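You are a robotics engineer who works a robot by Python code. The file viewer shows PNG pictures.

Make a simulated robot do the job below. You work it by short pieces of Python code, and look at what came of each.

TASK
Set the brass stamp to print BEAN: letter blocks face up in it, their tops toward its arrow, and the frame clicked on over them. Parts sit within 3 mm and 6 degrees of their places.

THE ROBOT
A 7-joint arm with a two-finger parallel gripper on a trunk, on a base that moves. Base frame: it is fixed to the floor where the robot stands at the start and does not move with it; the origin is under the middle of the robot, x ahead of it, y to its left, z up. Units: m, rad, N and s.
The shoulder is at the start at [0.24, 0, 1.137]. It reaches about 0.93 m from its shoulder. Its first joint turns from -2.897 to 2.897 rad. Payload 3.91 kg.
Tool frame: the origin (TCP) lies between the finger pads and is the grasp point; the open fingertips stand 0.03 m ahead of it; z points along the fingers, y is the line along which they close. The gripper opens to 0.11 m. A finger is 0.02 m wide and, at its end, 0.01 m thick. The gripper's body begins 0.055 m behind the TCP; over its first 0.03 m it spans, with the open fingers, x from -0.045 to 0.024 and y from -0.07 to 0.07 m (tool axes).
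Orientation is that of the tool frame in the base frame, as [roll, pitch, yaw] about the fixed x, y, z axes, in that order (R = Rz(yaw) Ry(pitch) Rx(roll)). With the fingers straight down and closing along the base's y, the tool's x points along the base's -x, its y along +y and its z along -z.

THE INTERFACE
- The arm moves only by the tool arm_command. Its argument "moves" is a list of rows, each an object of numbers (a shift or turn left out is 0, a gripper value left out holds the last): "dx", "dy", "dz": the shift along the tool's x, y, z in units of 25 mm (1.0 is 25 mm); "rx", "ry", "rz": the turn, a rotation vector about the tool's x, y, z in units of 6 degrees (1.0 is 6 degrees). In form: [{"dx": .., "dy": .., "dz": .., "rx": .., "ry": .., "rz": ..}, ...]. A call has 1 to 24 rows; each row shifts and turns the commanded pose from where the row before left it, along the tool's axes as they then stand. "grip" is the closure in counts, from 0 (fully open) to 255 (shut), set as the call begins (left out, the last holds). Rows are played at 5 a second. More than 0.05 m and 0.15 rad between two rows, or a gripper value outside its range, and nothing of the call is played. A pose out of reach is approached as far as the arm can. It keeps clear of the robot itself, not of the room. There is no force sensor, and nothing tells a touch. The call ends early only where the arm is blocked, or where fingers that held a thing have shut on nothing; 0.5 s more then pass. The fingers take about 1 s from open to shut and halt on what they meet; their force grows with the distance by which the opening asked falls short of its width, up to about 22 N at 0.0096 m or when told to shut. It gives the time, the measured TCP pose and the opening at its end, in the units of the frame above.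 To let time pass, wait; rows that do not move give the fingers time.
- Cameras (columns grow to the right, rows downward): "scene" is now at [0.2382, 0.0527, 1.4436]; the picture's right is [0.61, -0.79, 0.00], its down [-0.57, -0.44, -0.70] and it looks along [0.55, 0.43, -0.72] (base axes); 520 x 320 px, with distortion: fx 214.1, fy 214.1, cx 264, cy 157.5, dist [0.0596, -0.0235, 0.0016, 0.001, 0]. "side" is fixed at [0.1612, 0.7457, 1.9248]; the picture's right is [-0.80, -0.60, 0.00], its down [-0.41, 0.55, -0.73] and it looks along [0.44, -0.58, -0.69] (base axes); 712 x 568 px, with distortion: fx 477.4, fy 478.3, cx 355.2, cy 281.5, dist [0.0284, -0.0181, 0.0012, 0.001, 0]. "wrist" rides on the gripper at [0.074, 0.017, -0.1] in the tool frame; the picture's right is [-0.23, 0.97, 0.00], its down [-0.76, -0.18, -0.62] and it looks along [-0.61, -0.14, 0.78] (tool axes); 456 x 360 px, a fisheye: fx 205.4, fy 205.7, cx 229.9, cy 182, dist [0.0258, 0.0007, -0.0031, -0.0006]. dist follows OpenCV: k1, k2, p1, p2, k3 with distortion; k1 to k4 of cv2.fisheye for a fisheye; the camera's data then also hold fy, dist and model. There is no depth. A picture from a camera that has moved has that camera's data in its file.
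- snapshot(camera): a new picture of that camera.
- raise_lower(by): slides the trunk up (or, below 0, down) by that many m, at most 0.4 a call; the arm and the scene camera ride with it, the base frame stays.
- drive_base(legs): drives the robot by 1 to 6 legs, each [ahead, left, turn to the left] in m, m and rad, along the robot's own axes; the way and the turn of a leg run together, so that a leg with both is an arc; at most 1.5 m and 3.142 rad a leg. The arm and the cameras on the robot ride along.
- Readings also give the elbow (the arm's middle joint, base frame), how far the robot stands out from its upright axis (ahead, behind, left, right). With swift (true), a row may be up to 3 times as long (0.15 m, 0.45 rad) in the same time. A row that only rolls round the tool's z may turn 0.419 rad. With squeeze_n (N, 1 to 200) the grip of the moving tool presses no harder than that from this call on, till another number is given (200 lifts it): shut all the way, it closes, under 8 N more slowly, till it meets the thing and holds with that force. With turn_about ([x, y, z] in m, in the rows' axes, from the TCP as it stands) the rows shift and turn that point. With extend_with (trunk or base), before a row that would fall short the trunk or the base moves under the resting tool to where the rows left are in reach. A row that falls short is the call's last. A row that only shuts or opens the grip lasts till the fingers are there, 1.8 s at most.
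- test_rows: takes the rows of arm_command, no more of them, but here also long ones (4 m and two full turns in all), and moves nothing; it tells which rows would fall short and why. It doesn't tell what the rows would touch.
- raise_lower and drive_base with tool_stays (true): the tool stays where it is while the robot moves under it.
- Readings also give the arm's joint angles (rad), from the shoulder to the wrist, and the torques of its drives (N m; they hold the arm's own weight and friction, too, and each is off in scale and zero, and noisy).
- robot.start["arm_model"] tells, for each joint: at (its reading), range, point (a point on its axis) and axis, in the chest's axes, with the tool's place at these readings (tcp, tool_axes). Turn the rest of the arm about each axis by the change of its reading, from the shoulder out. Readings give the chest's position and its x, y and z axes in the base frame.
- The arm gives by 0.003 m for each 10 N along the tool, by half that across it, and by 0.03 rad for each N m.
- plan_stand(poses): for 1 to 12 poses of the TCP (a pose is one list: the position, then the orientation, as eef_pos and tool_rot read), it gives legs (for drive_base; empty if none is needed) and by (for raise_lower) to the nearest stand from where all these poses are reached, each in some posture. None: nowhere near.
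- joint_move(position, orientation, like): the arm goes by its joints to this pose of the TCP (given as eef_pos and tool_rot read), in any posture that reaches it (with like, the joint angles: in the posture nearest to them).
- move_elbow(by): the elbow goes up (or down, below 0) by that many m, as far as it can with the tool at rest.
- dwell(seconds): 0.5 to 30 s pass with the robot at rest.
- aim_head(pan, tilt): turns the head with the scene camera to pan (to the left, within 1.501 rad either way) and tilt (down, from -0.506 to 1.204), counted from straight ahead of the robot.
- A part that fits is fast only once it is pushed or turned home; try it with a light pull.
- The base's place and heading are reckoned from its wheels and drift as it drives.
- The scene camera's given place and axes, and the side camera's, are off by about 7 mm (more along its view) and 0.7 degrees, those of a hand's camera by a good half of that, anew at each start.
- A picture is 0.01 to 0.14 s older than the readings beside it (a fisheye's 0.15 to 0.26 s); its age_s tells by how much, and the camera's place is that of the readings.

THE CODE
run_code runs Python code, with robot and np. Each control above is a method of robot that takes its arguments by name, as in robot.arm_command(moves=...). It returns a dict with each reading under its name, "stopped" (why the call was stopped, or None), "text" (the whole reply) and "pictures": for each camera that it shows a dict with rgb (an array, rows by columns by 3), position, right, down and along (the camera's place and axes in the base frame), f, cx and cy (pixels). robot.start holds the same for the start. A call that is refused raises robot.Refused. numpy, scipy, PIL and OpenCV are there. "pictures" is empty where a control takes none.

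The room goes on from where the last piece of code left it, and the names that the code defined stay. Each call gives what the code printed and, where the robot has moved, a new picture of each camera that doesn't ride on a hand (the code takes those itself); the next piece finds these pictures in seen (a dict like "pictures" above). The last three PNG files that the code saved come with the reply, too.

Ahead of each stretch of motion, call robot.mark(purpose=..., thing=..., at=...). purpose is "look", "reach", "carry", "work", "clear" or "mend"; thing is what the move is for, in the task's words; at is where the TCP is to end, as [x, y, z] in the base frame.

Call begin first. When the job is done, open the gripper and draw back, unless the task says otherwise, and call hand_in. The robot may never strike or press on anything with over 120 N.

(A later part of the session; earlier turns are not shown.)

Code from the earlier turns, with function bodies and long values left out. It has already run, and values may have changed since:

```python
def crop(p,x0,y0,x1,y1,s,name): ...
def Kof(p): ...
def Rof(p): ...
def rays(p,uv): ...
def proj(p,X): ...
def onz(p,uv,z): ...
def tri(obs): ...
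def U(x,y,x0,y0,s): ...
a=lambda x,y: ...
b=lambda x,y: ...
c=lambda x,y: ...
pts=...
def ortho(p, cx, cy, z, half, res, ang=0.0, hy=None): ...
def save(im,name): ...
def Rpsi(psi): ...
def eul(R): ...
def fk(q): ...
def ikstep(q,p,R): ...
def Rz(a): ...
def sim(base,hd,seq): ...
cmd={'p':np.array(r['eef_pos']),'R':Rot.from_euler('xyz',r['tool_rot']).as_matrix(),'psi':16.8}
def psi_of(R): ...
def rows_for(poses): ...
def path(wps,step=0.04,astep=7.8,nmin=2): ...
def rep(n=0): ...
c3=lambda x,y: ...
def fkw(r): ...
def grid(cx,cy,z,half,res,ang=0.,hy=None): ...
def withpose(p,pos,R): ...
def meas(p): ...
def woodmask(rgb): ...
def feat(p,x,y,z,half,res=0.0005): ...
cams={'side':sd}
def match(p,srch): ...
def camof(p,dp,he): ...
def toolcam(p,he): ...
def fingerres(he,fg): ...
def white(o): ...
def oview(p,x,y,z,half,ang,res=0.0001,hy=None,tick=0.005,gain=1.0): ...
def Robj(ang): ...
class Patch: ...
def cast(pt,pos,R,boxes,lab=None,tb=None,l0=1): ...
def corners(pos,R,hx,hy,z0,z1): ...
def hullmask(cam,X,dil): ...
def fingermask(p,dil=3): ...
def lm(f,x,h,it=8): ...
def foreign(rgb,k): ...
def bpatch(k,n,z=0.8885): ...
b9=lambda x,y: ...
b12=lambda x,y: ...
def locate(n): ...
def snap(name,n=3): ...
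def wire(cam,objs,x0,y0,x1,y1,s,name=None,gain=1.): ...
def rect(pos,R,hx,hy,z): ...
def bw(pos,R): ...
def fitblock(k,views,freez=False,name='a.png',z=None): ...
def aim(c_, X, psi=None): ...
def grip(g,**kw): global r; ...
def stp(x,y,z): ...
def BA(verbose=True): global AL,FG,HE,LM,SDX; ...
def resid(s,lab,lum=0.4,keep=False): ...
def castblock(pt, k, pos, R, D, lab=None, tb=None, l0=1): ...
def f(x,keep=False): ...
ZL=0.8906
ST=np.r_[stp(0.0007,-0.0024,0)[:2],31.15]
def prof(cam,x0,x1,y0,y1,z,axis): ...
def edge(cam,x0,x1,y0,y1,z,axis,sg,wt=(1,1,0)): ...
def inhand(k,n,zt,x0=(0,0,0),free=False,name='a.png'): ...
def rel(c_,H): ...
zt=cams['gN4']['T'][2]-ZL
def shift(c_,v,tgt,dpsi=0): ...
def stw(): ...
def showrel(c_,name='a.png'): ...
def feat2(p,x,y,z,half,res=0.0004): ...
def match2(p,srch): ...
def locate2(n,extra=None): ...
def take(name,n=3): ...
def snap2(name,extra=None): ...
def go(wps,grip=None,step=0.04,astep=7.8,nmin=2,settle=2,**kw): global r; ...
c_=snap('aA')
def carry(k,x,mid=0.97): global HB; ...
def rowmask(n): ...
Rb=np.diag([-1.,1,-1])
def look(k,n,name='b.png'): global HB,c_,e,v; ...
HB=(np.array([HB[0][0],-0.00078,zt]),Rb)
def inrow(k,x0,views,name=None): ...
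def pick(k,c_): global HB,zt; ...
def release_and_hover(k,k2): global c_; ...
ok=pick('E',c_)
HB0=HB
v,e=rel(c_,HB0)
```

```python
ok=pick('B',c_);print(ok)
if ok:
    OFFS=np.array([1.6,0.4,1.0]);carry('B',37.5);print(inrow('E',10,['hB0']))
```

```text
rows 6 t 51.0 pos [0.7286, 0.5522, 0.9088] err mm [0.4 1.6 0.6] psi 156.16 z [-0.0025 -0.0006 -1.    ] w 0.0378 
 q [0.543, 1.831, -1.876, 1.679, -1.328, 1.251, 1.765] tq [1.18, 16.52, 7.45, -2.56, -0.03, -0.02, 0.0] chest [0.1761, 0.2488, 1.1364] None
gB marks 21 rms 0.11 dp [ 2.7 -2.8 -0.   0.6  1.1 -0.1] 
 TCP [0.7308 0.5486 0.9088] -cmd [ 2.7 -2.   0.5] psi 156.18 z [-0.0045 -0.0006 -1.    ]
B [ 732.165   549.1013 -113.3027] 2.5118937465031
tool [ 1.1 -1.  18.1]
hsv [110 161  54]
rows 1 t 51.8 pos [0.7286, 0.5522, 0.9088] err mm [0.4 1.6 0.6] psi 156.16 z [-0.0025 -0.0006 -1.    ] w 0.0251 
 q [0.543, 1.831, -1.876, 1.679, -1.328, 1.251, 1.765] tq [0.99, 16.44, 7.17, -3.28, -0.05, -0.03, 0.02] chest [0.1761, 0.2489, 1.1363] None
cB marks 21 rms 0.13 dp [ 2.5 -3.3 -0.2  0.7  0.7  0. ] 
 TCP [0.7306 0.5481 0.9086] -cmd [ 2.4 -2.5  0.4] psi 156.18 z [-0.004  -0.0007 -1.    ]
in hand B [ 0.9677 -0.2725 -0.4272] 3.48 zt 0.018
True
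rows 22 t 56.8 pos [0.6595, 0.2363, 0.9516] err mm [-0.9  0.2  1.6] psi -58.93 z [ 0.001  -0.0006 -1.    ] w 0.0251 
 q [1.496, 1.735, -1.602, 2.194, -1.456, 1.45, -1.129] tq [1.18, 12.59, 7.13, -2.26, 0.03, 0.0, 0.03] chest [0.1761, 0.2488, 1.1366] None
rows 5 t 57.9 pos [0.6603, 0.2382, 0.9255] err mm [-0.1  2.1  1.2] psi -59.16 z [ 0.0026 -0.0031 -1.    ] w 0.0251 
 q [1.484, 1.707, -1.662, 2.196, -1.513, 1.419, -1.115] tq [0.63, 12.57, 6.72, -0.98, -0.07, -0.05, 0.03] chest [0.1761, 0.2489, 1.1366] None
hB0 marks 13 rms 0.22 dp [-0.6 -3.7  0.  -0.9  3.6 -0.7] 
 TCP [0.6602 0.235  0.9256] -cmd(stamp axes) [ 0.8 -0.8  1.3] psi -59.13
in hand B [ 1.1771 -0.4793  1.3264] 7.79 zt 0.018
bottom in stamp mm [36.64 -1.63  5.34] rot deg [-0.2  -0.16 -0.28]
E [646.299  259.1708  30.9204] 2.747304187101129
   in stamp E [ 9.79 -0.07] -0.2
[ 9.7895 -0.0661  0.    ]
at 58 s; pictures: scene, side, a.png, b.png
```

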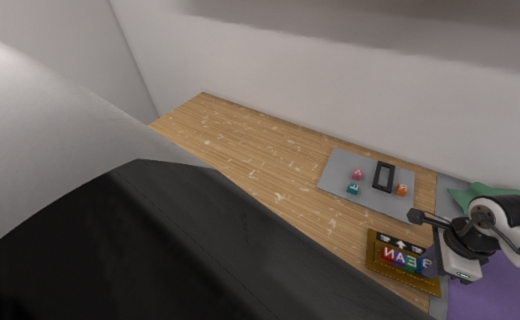

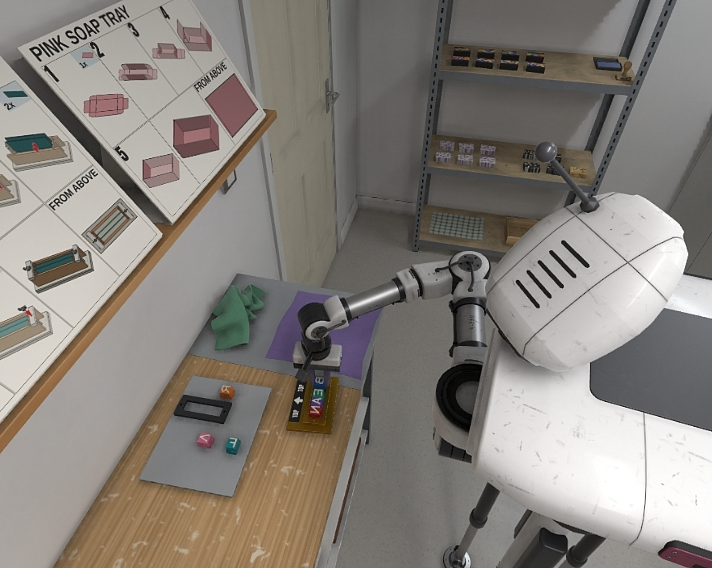

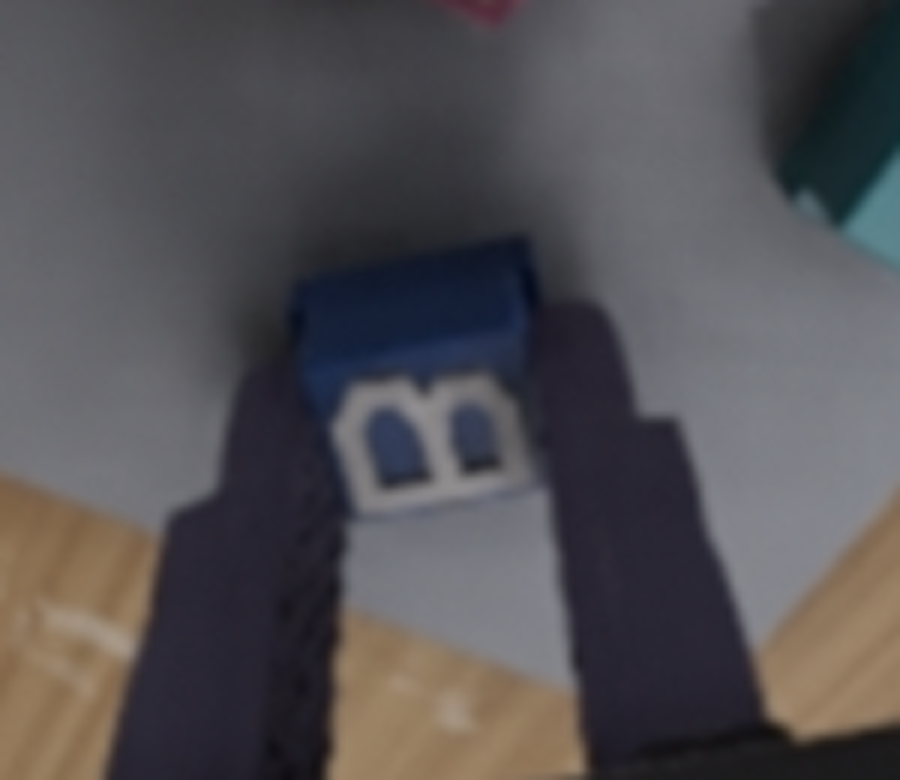

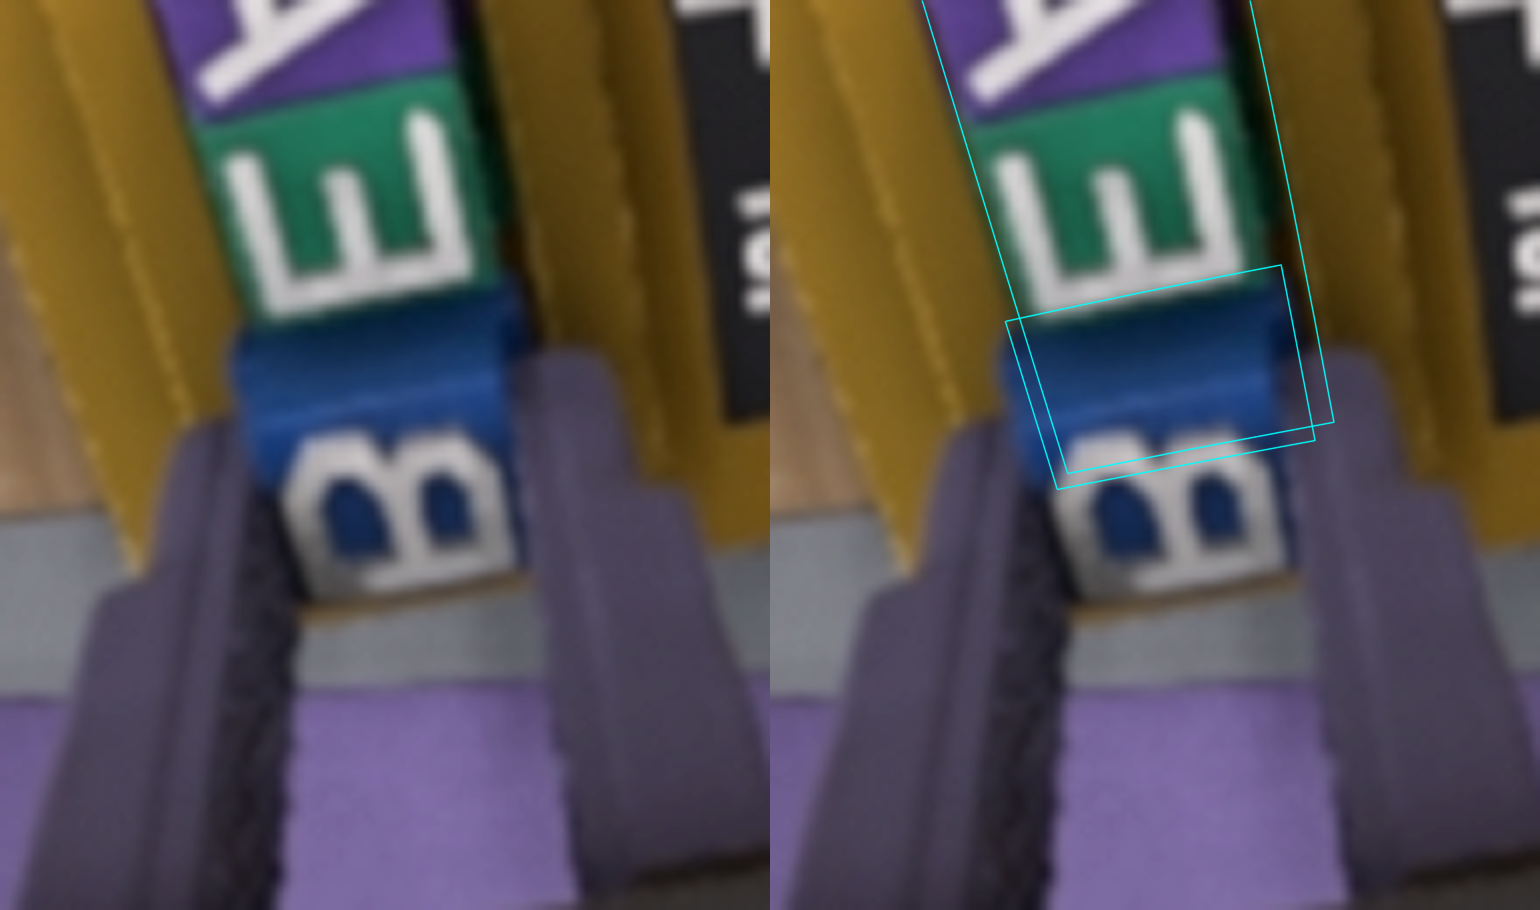

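```python
HB0=(np.array([0.00105,-0.00078,zt]),Rb)
go([shift(c_,v,(35.3,-0.25,2.3),0.2)],step=0.008)
look('B','hB1');v,e=rel(c_,HB0)
if abs(v[1]+0.25)<0.9 and abs(v[0]-35.3)<1.2:
    go([shift(c_,v,(35.3,-0.15,-0.5)),shift(c_,v,(35.4,-0.15,-8.8))],step=0.005)
    look('B','hB2');v,e=rel(c_,HB0)
    save(oview(c_,ST[0],ST[1],0.8915,0.07,ST[2],0.0001,hy=0.025,gain=1.2),'c.png')
```

```text
rows 4 t 58.8 pos [0.6618, 0.2397, 0.9225] err mm [0.9 1.8 1.2] psi -59.16 z [ 0.0026 -0.0031 -1.    ] w 0.0251 
 q [1.478, 1.703, -1.669, 2.192, -1.52, 1.415, -1.112] tq [1.09, 12.57, 6.98, -1.36, -0.03, -0.02, -0.03] chest [0.1761, 0.2489, 1.1366] None
hB1 marks 14 rms 0.22 dp [-0.9 -2.8 -0.4  0.2  2.4 -0.4] 
 TCP [0.6614 0.2366 0.9219] -cmd(stamp axes) [ 1.3 -0.3  0.6] psi -59.13
in hand B [ 1.7871 -0.5064  1.6601] 9.55 zt 0.018
bottom in stamp mm [35.18  0.34  1.57] rot deg [-0.1  -0.13 -0.28]
bottom in stamp mm [35.92  0.34  1.57] rot deg [-0.1  -0.13 -0.28]
rows 6 t 60.1 pos [0.6596, 0.2395, 0.9102] err mm [-0.6  1.4 -0.7] psi -59.16 z [ 0.0026 -0.0031 -1.    ] w 0.0251 
 q [1.475, 1.691, -1.693, 2.194, -1.546, 1.401, -1.108] tq [1.1, 12.85, 6.86, -0.96, 0.0, 0.07, 0.0] chest [0.1761, 0.2489, 1.1365] None
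hB2 marks 13 rms 0.21 dp [ 0.4 -2.   0.3 -0.3  1.8 -0.7] 
 TCP [0.6605 0.2368 0.9109] -cmd(stamp axes) [ 1.3 -0.5  0. ] psi -59.13
in hand B [ 1.4361 -0.5405 -1.6471] 11.12 zt 0.018
bottom in stamp mm [34.97 -0.35 -9.38] rot deg [-0.08 -0.13 -0.28]
bottom in stamp mm [35.35 -0.35 -9.38] rot deg [-0.08 -0.13 -0.28]
at 60 s; pictures: scene, side, b.png, c.png
```

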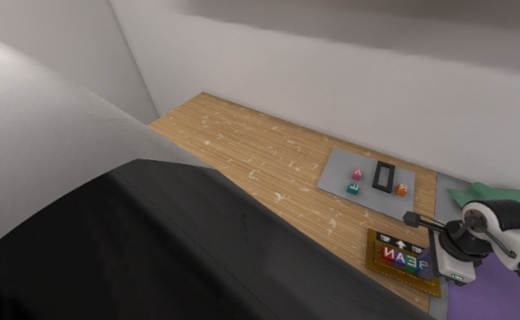

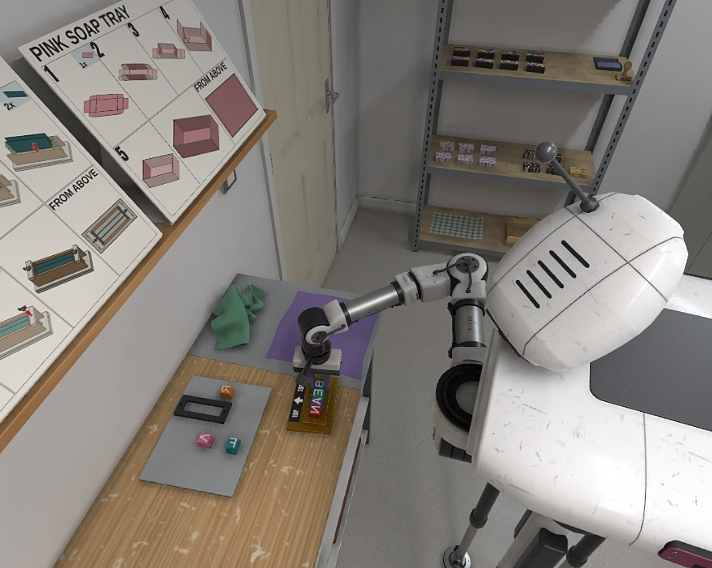

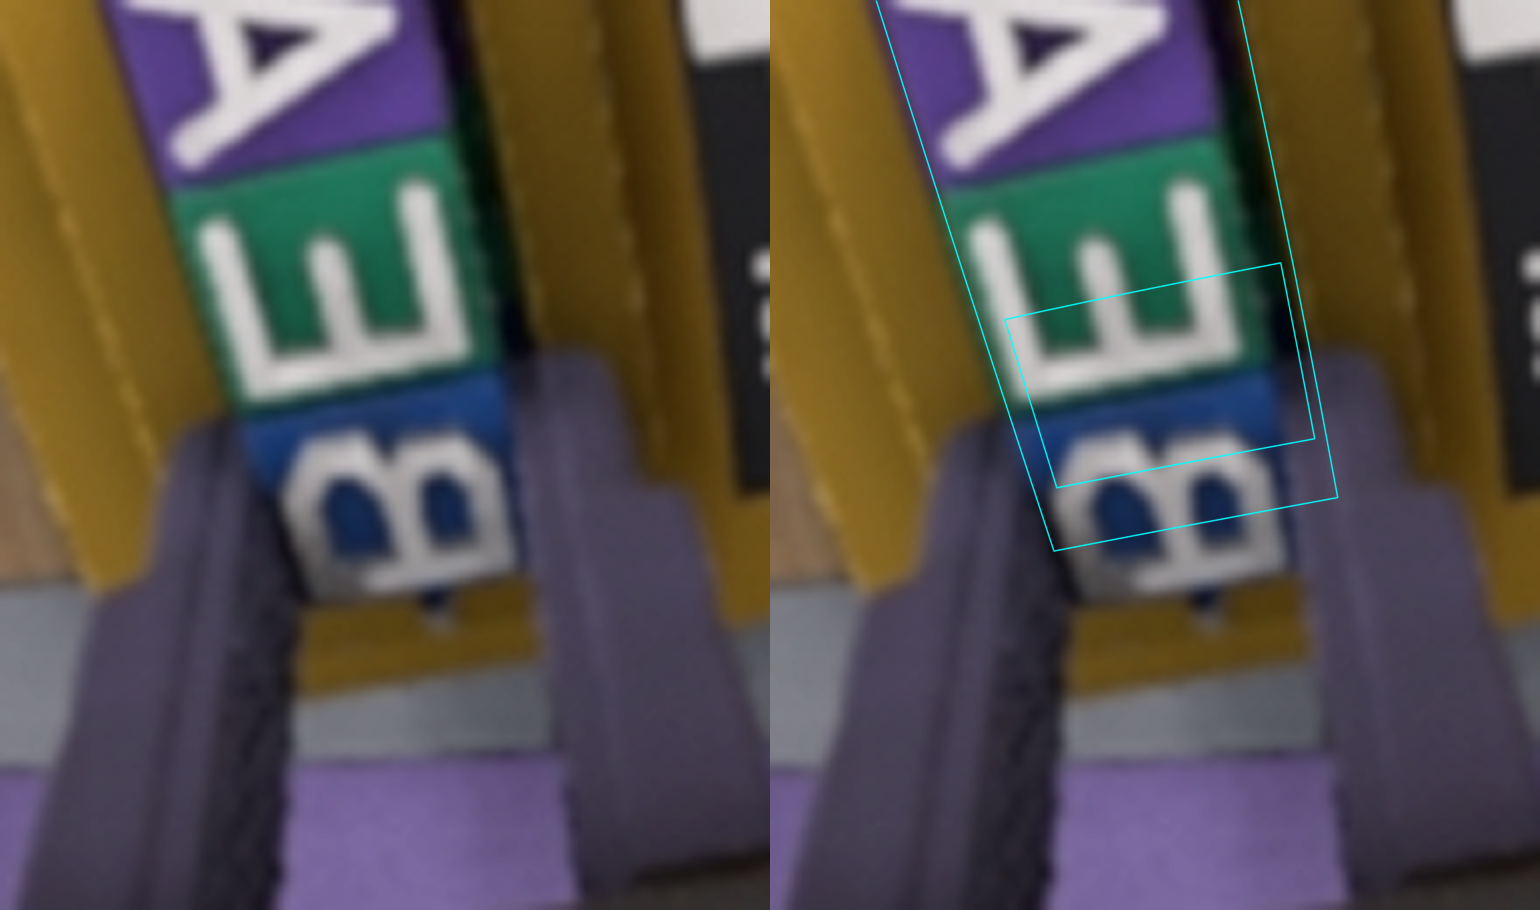

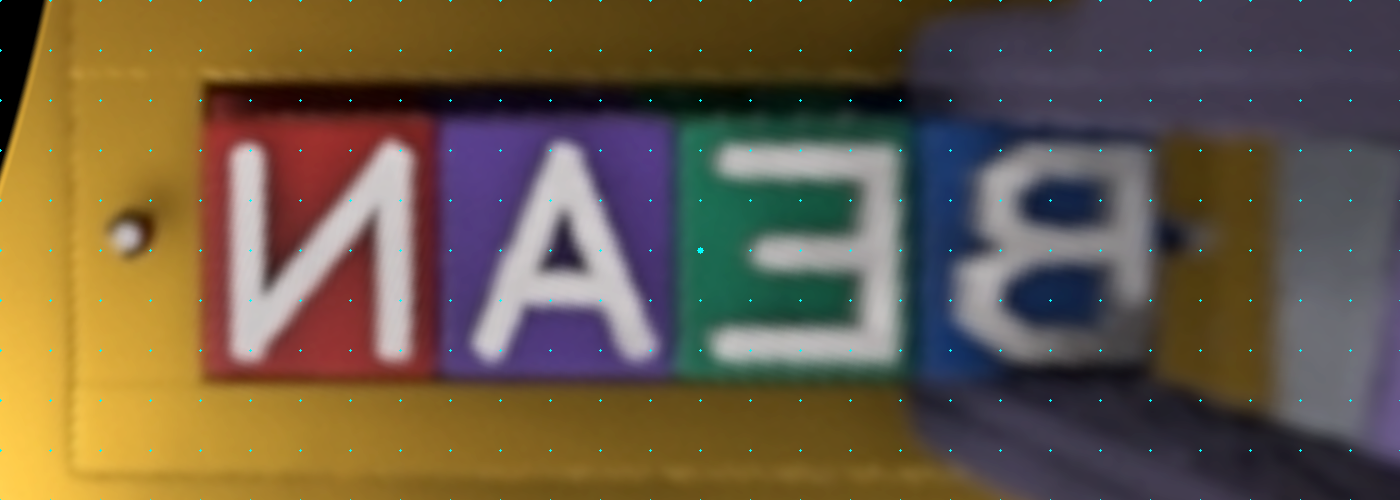

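```python
Fc=onz(cams['side'],[pts[k][0] for k in ('frNL','frNR','frFR','frFL')],0.869);print(Fc)
FR=np.r_[Fc.mean(0)[:2],np.degrees(np.arctan2(*(Fc[2]+Fc[3]-Fc[0]-Fc[1])[[1,0]]))+90];print(FR)
ims=[oview(cams[n],FR[0],FR[1],0.869,0.08,FR[2],0.0002,hy=0.055,gain=1.6,tick=0.01) for n in ('side','s1','s2','aA','aE','hN0')]
save(np.vstack([np.hstack(ims[i:i+2]) for i in (0,2,4)]),'a.png')
Rp=onz(cams['side'],[pts['R'][0]],ZL)[0];print(Rp,Robj(FR[2]).T@(Rp-np.r_[FR[:2],0]))
save(np.hstack([oview(cams[n],Rp[0],Rp[1],0.889,0.04,FR[2],0.0002,gain=1.3) for n in ('side','s1','hN0','hB0')]),'b.png')
crop(cams['aA'],225,125,355,230,10,'c.png')
```

```text
[[0.7872 0.45   0.869 ]
 [0.8124 0.4002 0.869 ]
 [0.9274 0.4573 0.869 ]
 [0.905  0.5058 0.869 ]]
[  0.858    0.4533 115.8957]
[0.842  0.3887 0.8906] [-0.0426 -0.0512  0.8906]
at 60 s; pictures: a.png, b.png, c.png
```

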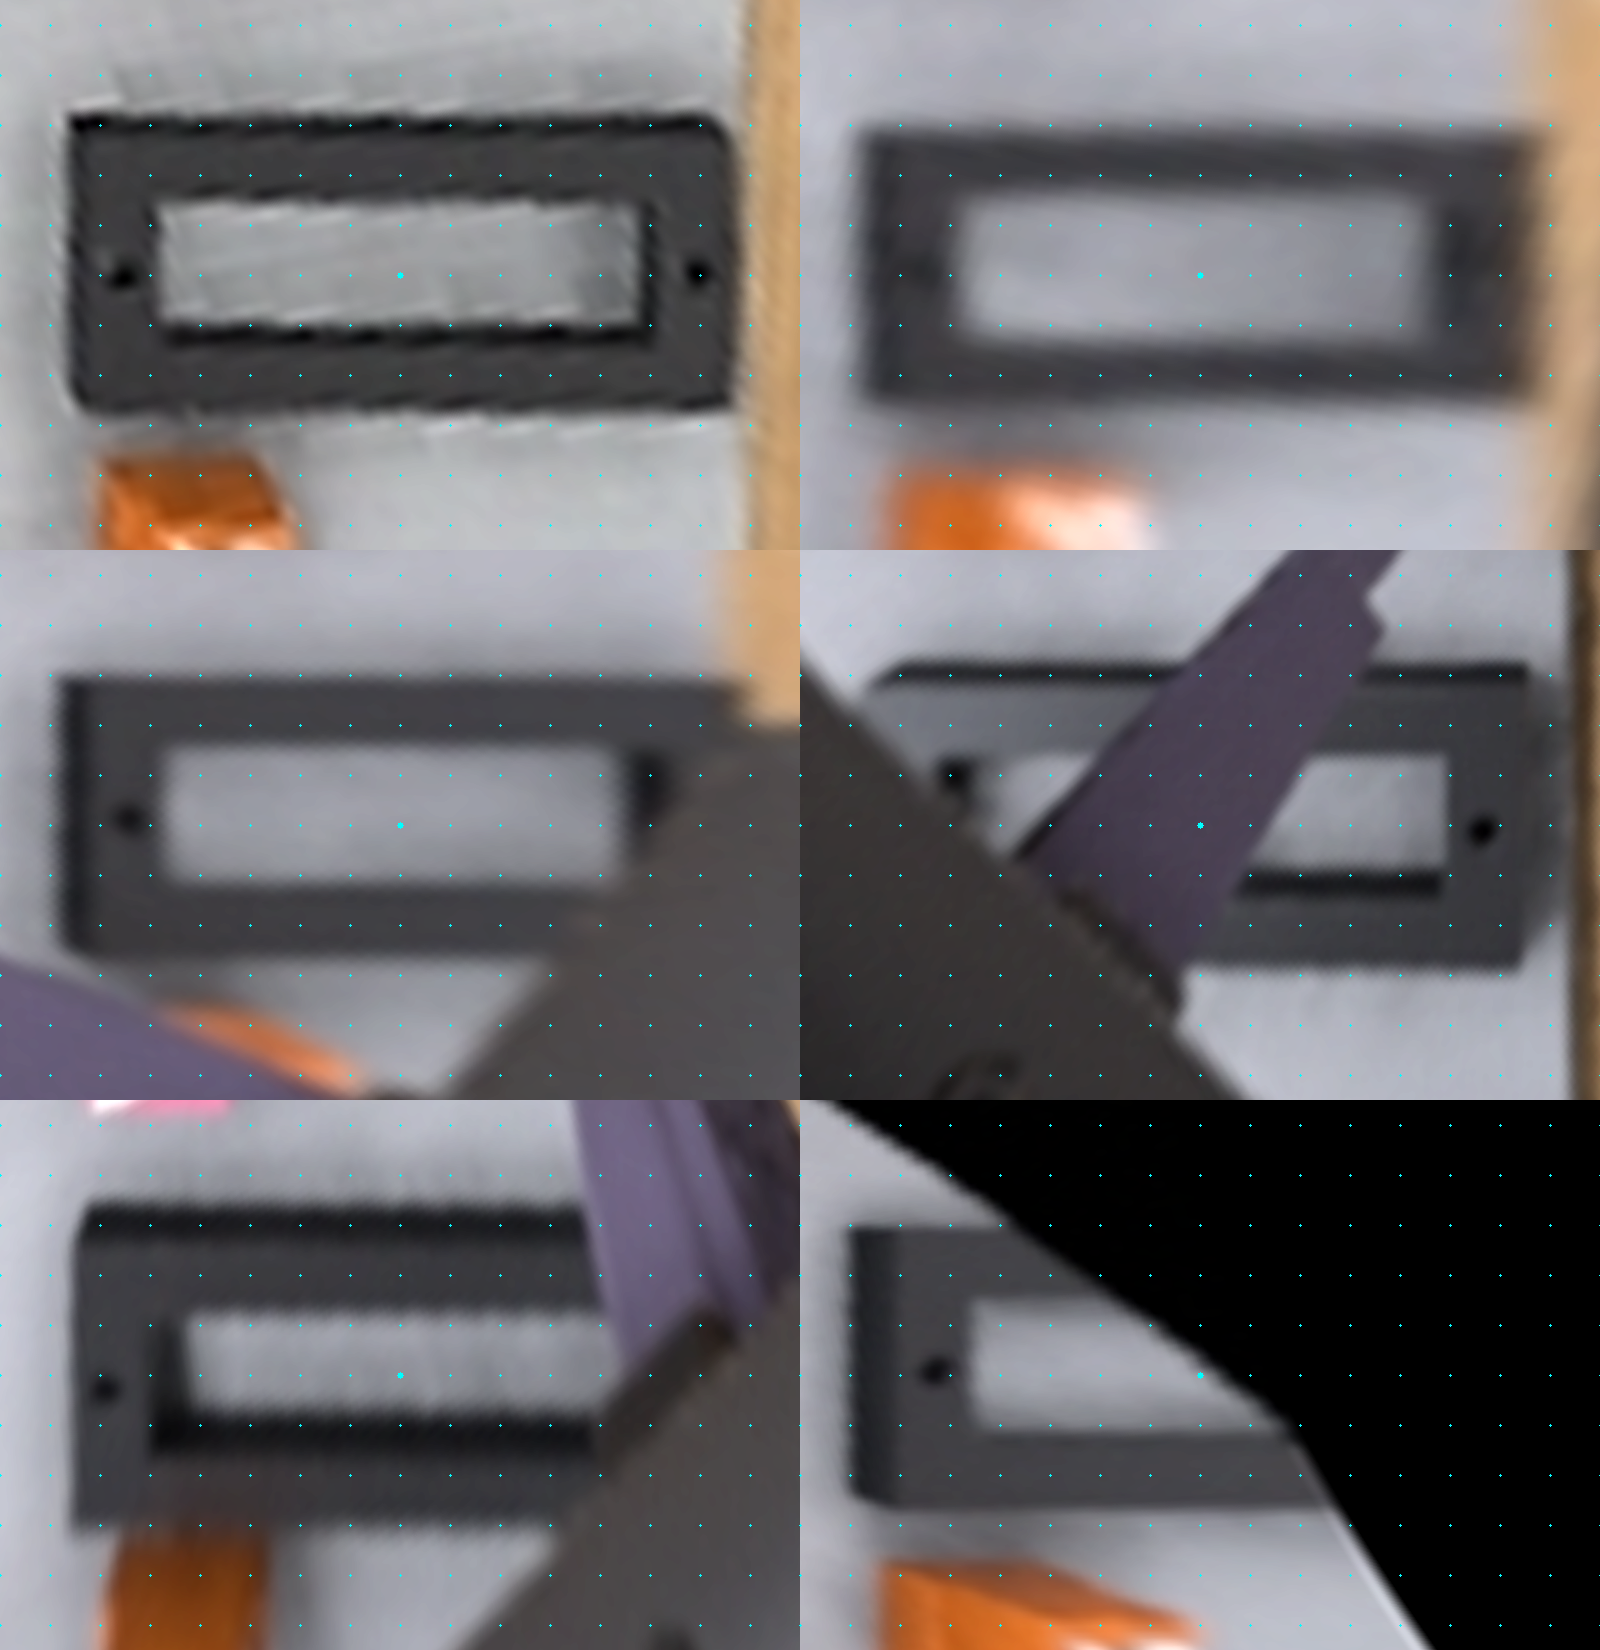

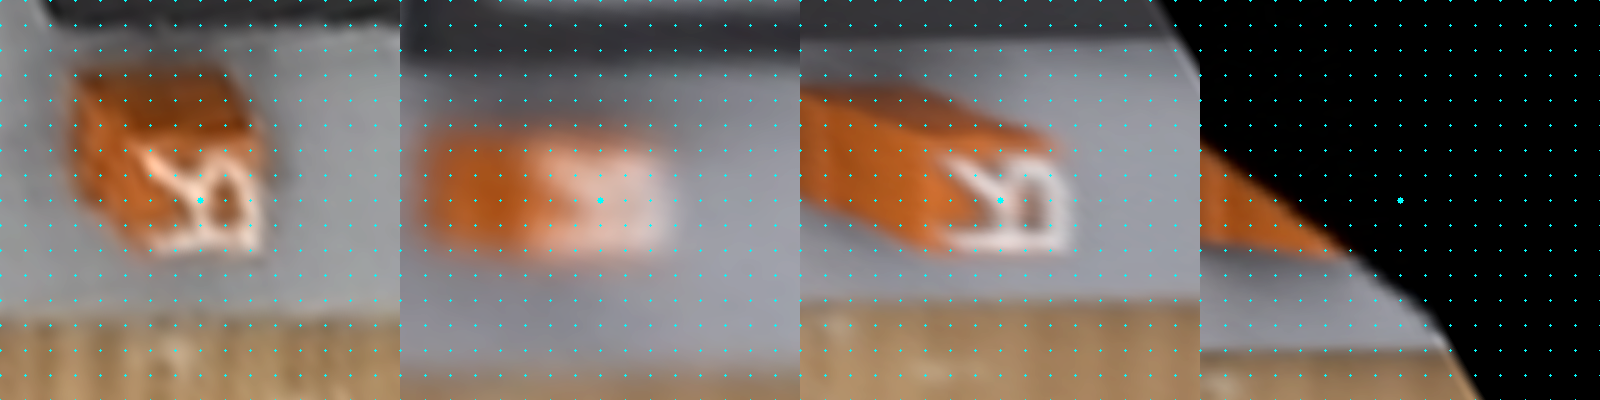

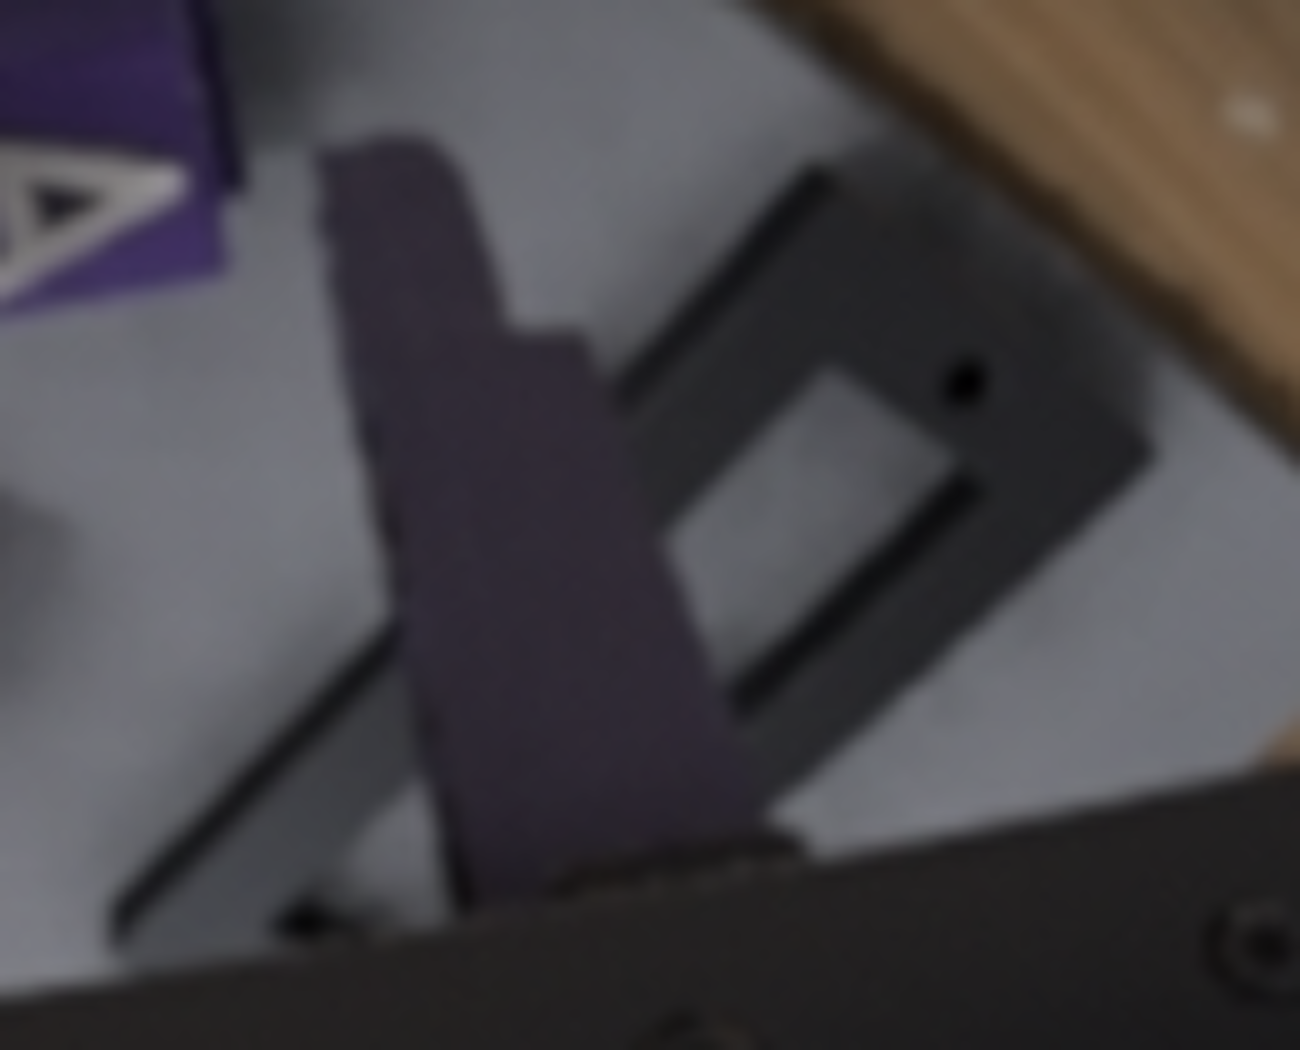

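```python
p0=cmd['p'].copy();ps0=cmd['psi']
robot.mark(purpose='clear',thing='letter block B',at=[float(p0[0]),float(p0[1]),0.947])
grip(168)
take('rB');c_=locate2('rB',rowmask('rB'))
robot.mark(purpose='reach',thing='frame',at=[0.858,0.453,0.895])
go([(p0[0]+.001,p0[1]+.001,0.947,ps0),((p0[0]+FR[0])/2,(p0[1]+FR[1])/2,0.965,(ps0+26)/2),(FR[0]+.001,FR[1]-.001,0.94,25.9)],step=0.035,grip=88)
c_=snap('aF');crop(c_,0,0,456,360,3,'b.png')
crop(robot.snapshot(camera='side')['pictures']['side'],280,370,350,440,12,'c.png')
save(np.vstack([oview(cams['rB'],ST[0],ST[1],0.8915,0.07,ST[2],0.0001,hy=0.025,gain=1.2),oview(c_,FR[0],FR[1],0.871,0.07,FR[2],0.0001,hy=0.035,gain=1.8)]),'a.png')
```

```text
rows 1 t 60.9 pos [0.6596, 0.2395, 0.9102] err mm [-0.6  1.4 -0.7] psi -59.16 z [ 0.0026 -0.0031 -1.    ] w 0.0382 
 q [1.475, 1.691, -1.693, 2.194, -1.546, 1.401, -1.108] tq [0.94, 12.76, 7.08, -1.03, 0.0, -0.03, 0.0] chest [0.1761, 0.2489, 1.1366] None
rB marks 13 rms 0.21 dp [ 0.4 -2.   0.3 -0.9  1.7 -0.8] 
 TCP [0.6605 0.2368 0.9109] -cmd(stamp axes) [ 1.3 -0.5  0. ] psi -59.14
rows 15 t 64.1 pos [0.8599, 0.4539, 0.9404] err mm [0.9 1.6 0.4] psi 25.87 z [-0.007  -0.0016 -1.    ] w 0.072 
 q [0.651, 1.635, -1.634, 1.3, -1.487, 1.532, -2.655] tq [1.28, 19.19, 7.38, -1.27, -0.11, -0.12, 0.02] chest [0.176, 0.2488, 1.1366] None
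aF marks 12 rms 0.14 dp [ 0.6 -3.2 -0.4 -1.8  0.  -1.5] 
 TCP [0.8605 0.4513 0.94  ] -cmd [ 1.5 -1.   0. ] psi 25.83 z [-0.0074 -0.002  -1.    ]
at 64 s; pictures: scene, side, b.png, c.png, a.png
```

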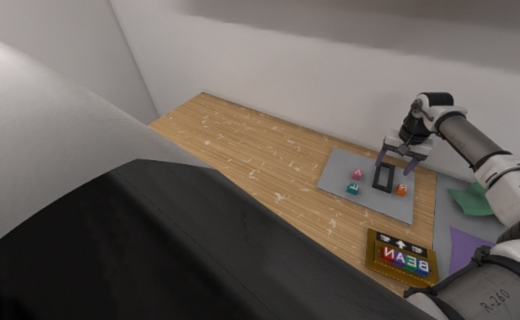

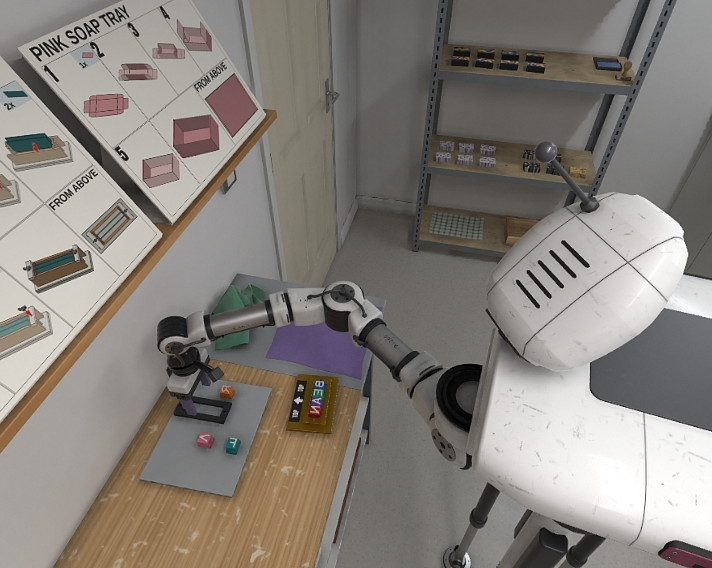

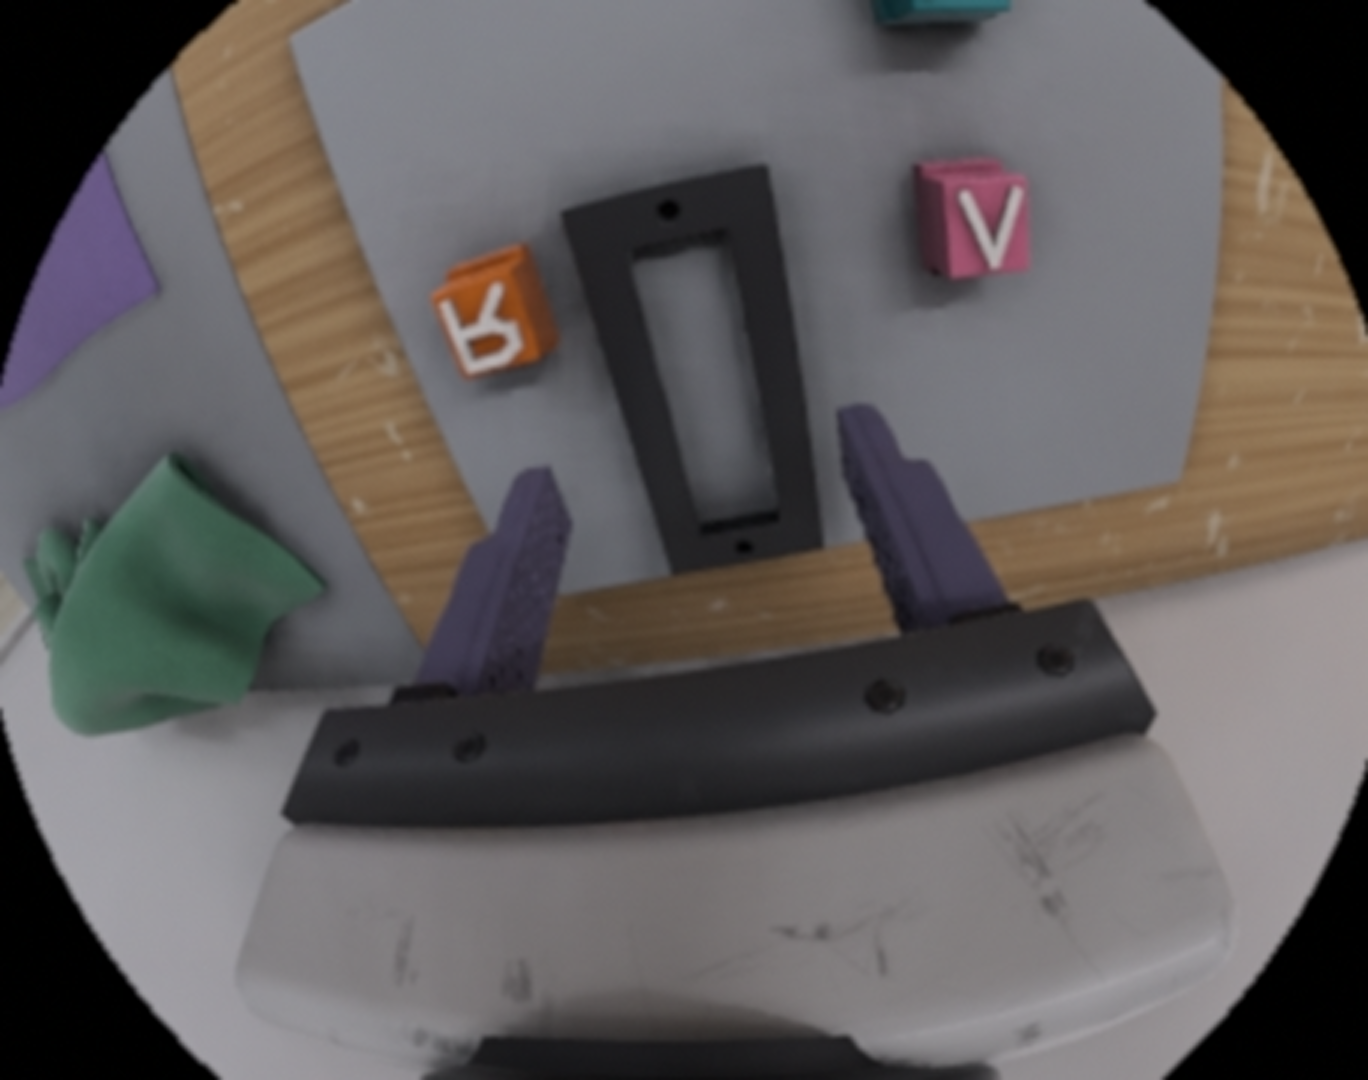

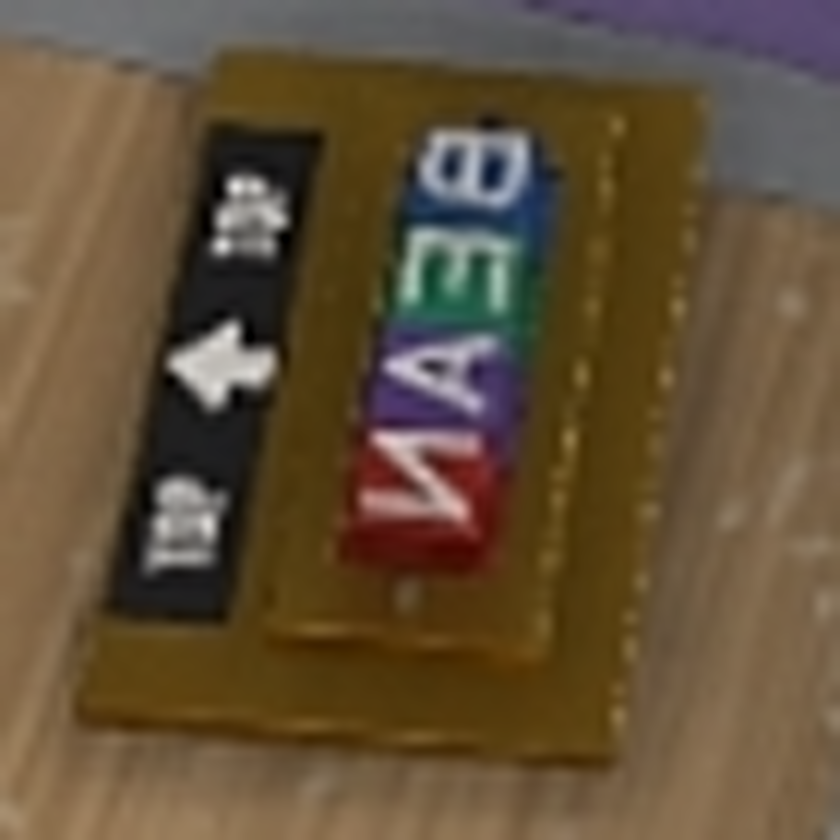

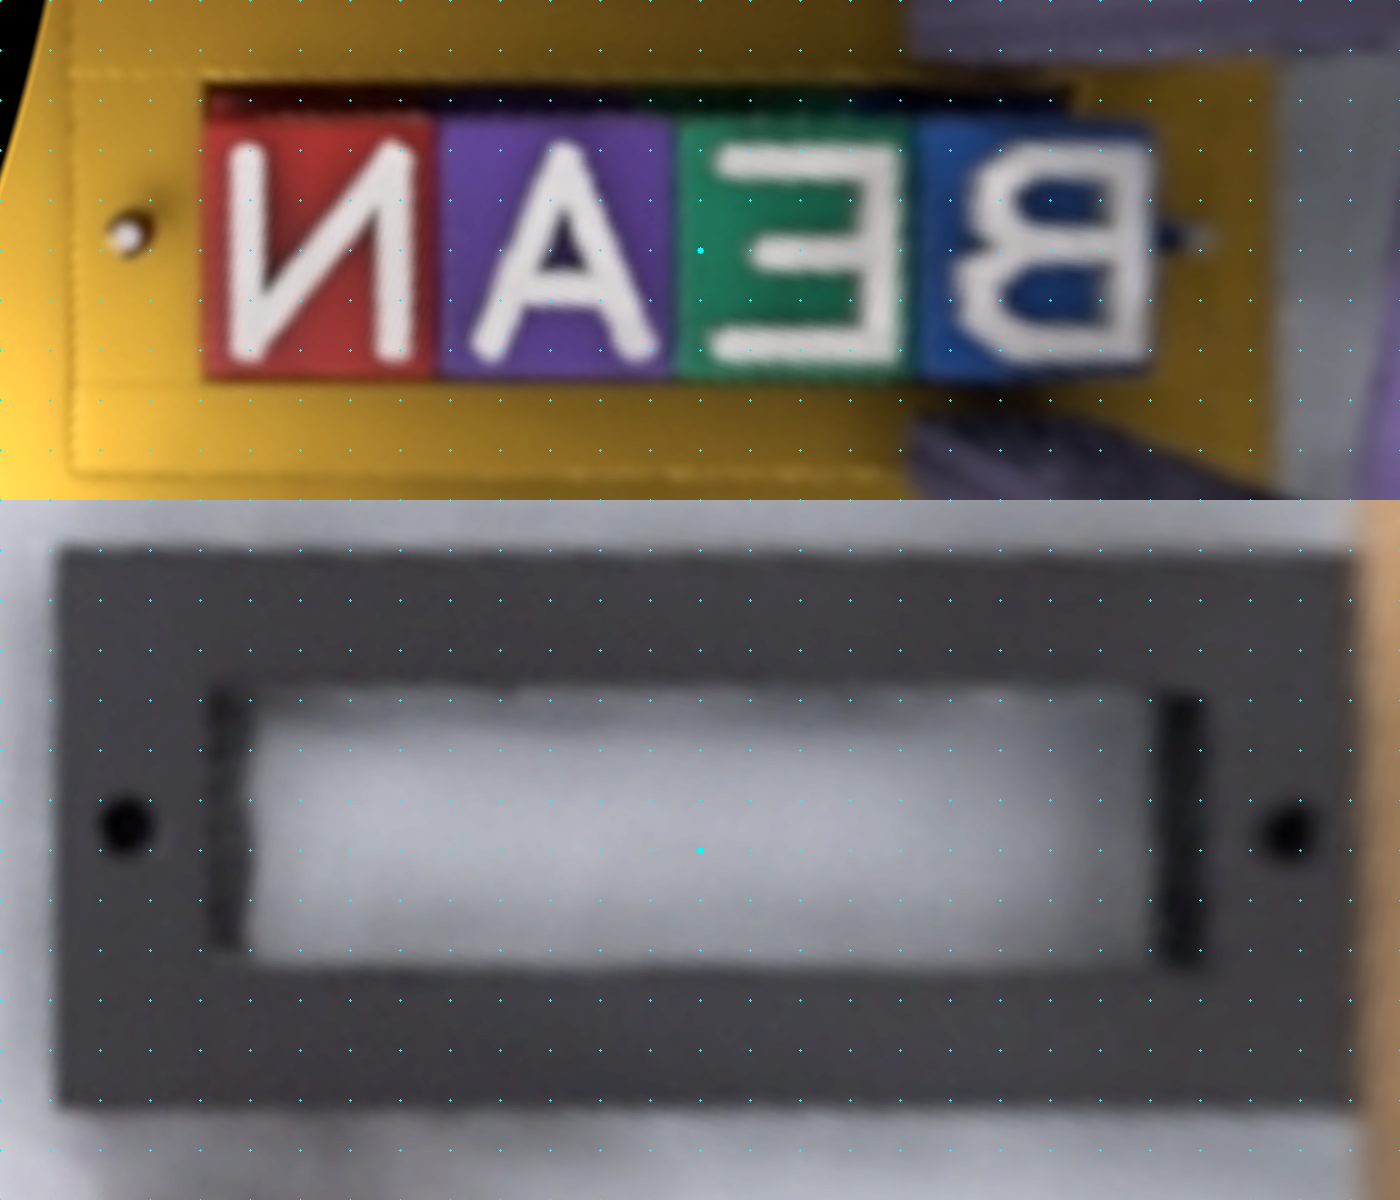

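```python
FR=np.r_[(np.r_[FR[:2],0]+Robj(FR[2])@[0.0007,0.00205,0])[:2],FR[2]-0.35]
psi=FR[2]-90+0.05
X=np.r_[FR[:2],0.895]-Rpsi(psi)@np.array([0.0015,-0.0008,0]);t=aim(c_,X,psi)
go([(t[0],t[1],t[2]+0.02,t[3]),t],step=0.014)
c_=snap('gF');crop(c_,130,60,330,240,5,'b.png')
save(oview(c_,FR[0],FR[1],0.871,0.07,FR[2],0.0001,hy=0.045,gain=1.8),'a.png')
print(c_['TR'].T@(np.r_[FR[:2],0.871]-c_['T'])*1000)
```

```text
rows 7 t 65.7 pos [0.8587, 0.4596, 0.8982] err mm [1.4 1.7 3.2] psi 25.7 z [-0.0048 -0.0016 -1.    ] w 0.072 
 q [0.639, 1.581, -1.677, 1.299, -1.531, 1.473, -2.637] tq [1.11, 17.02, 5.9, -0.78, -0.12, -0.26, 0.14] chest [0.1757, 0.2487, 1.1367] None
gF marks 3 rms 0.14 dp [-1.8 -2.9  1.  -1.   0.6 -1.1] 
 TCP [0.8573 0.4575 0.899 ] -cmd [ 0.  -0.4  4. ] psi 25.62 z [-0.0038 -0.0017 -1.    ]
[ 0.3512 -1.9944 27.9849]
at 66 s; pictures: scene, side, b.png, a.png
```

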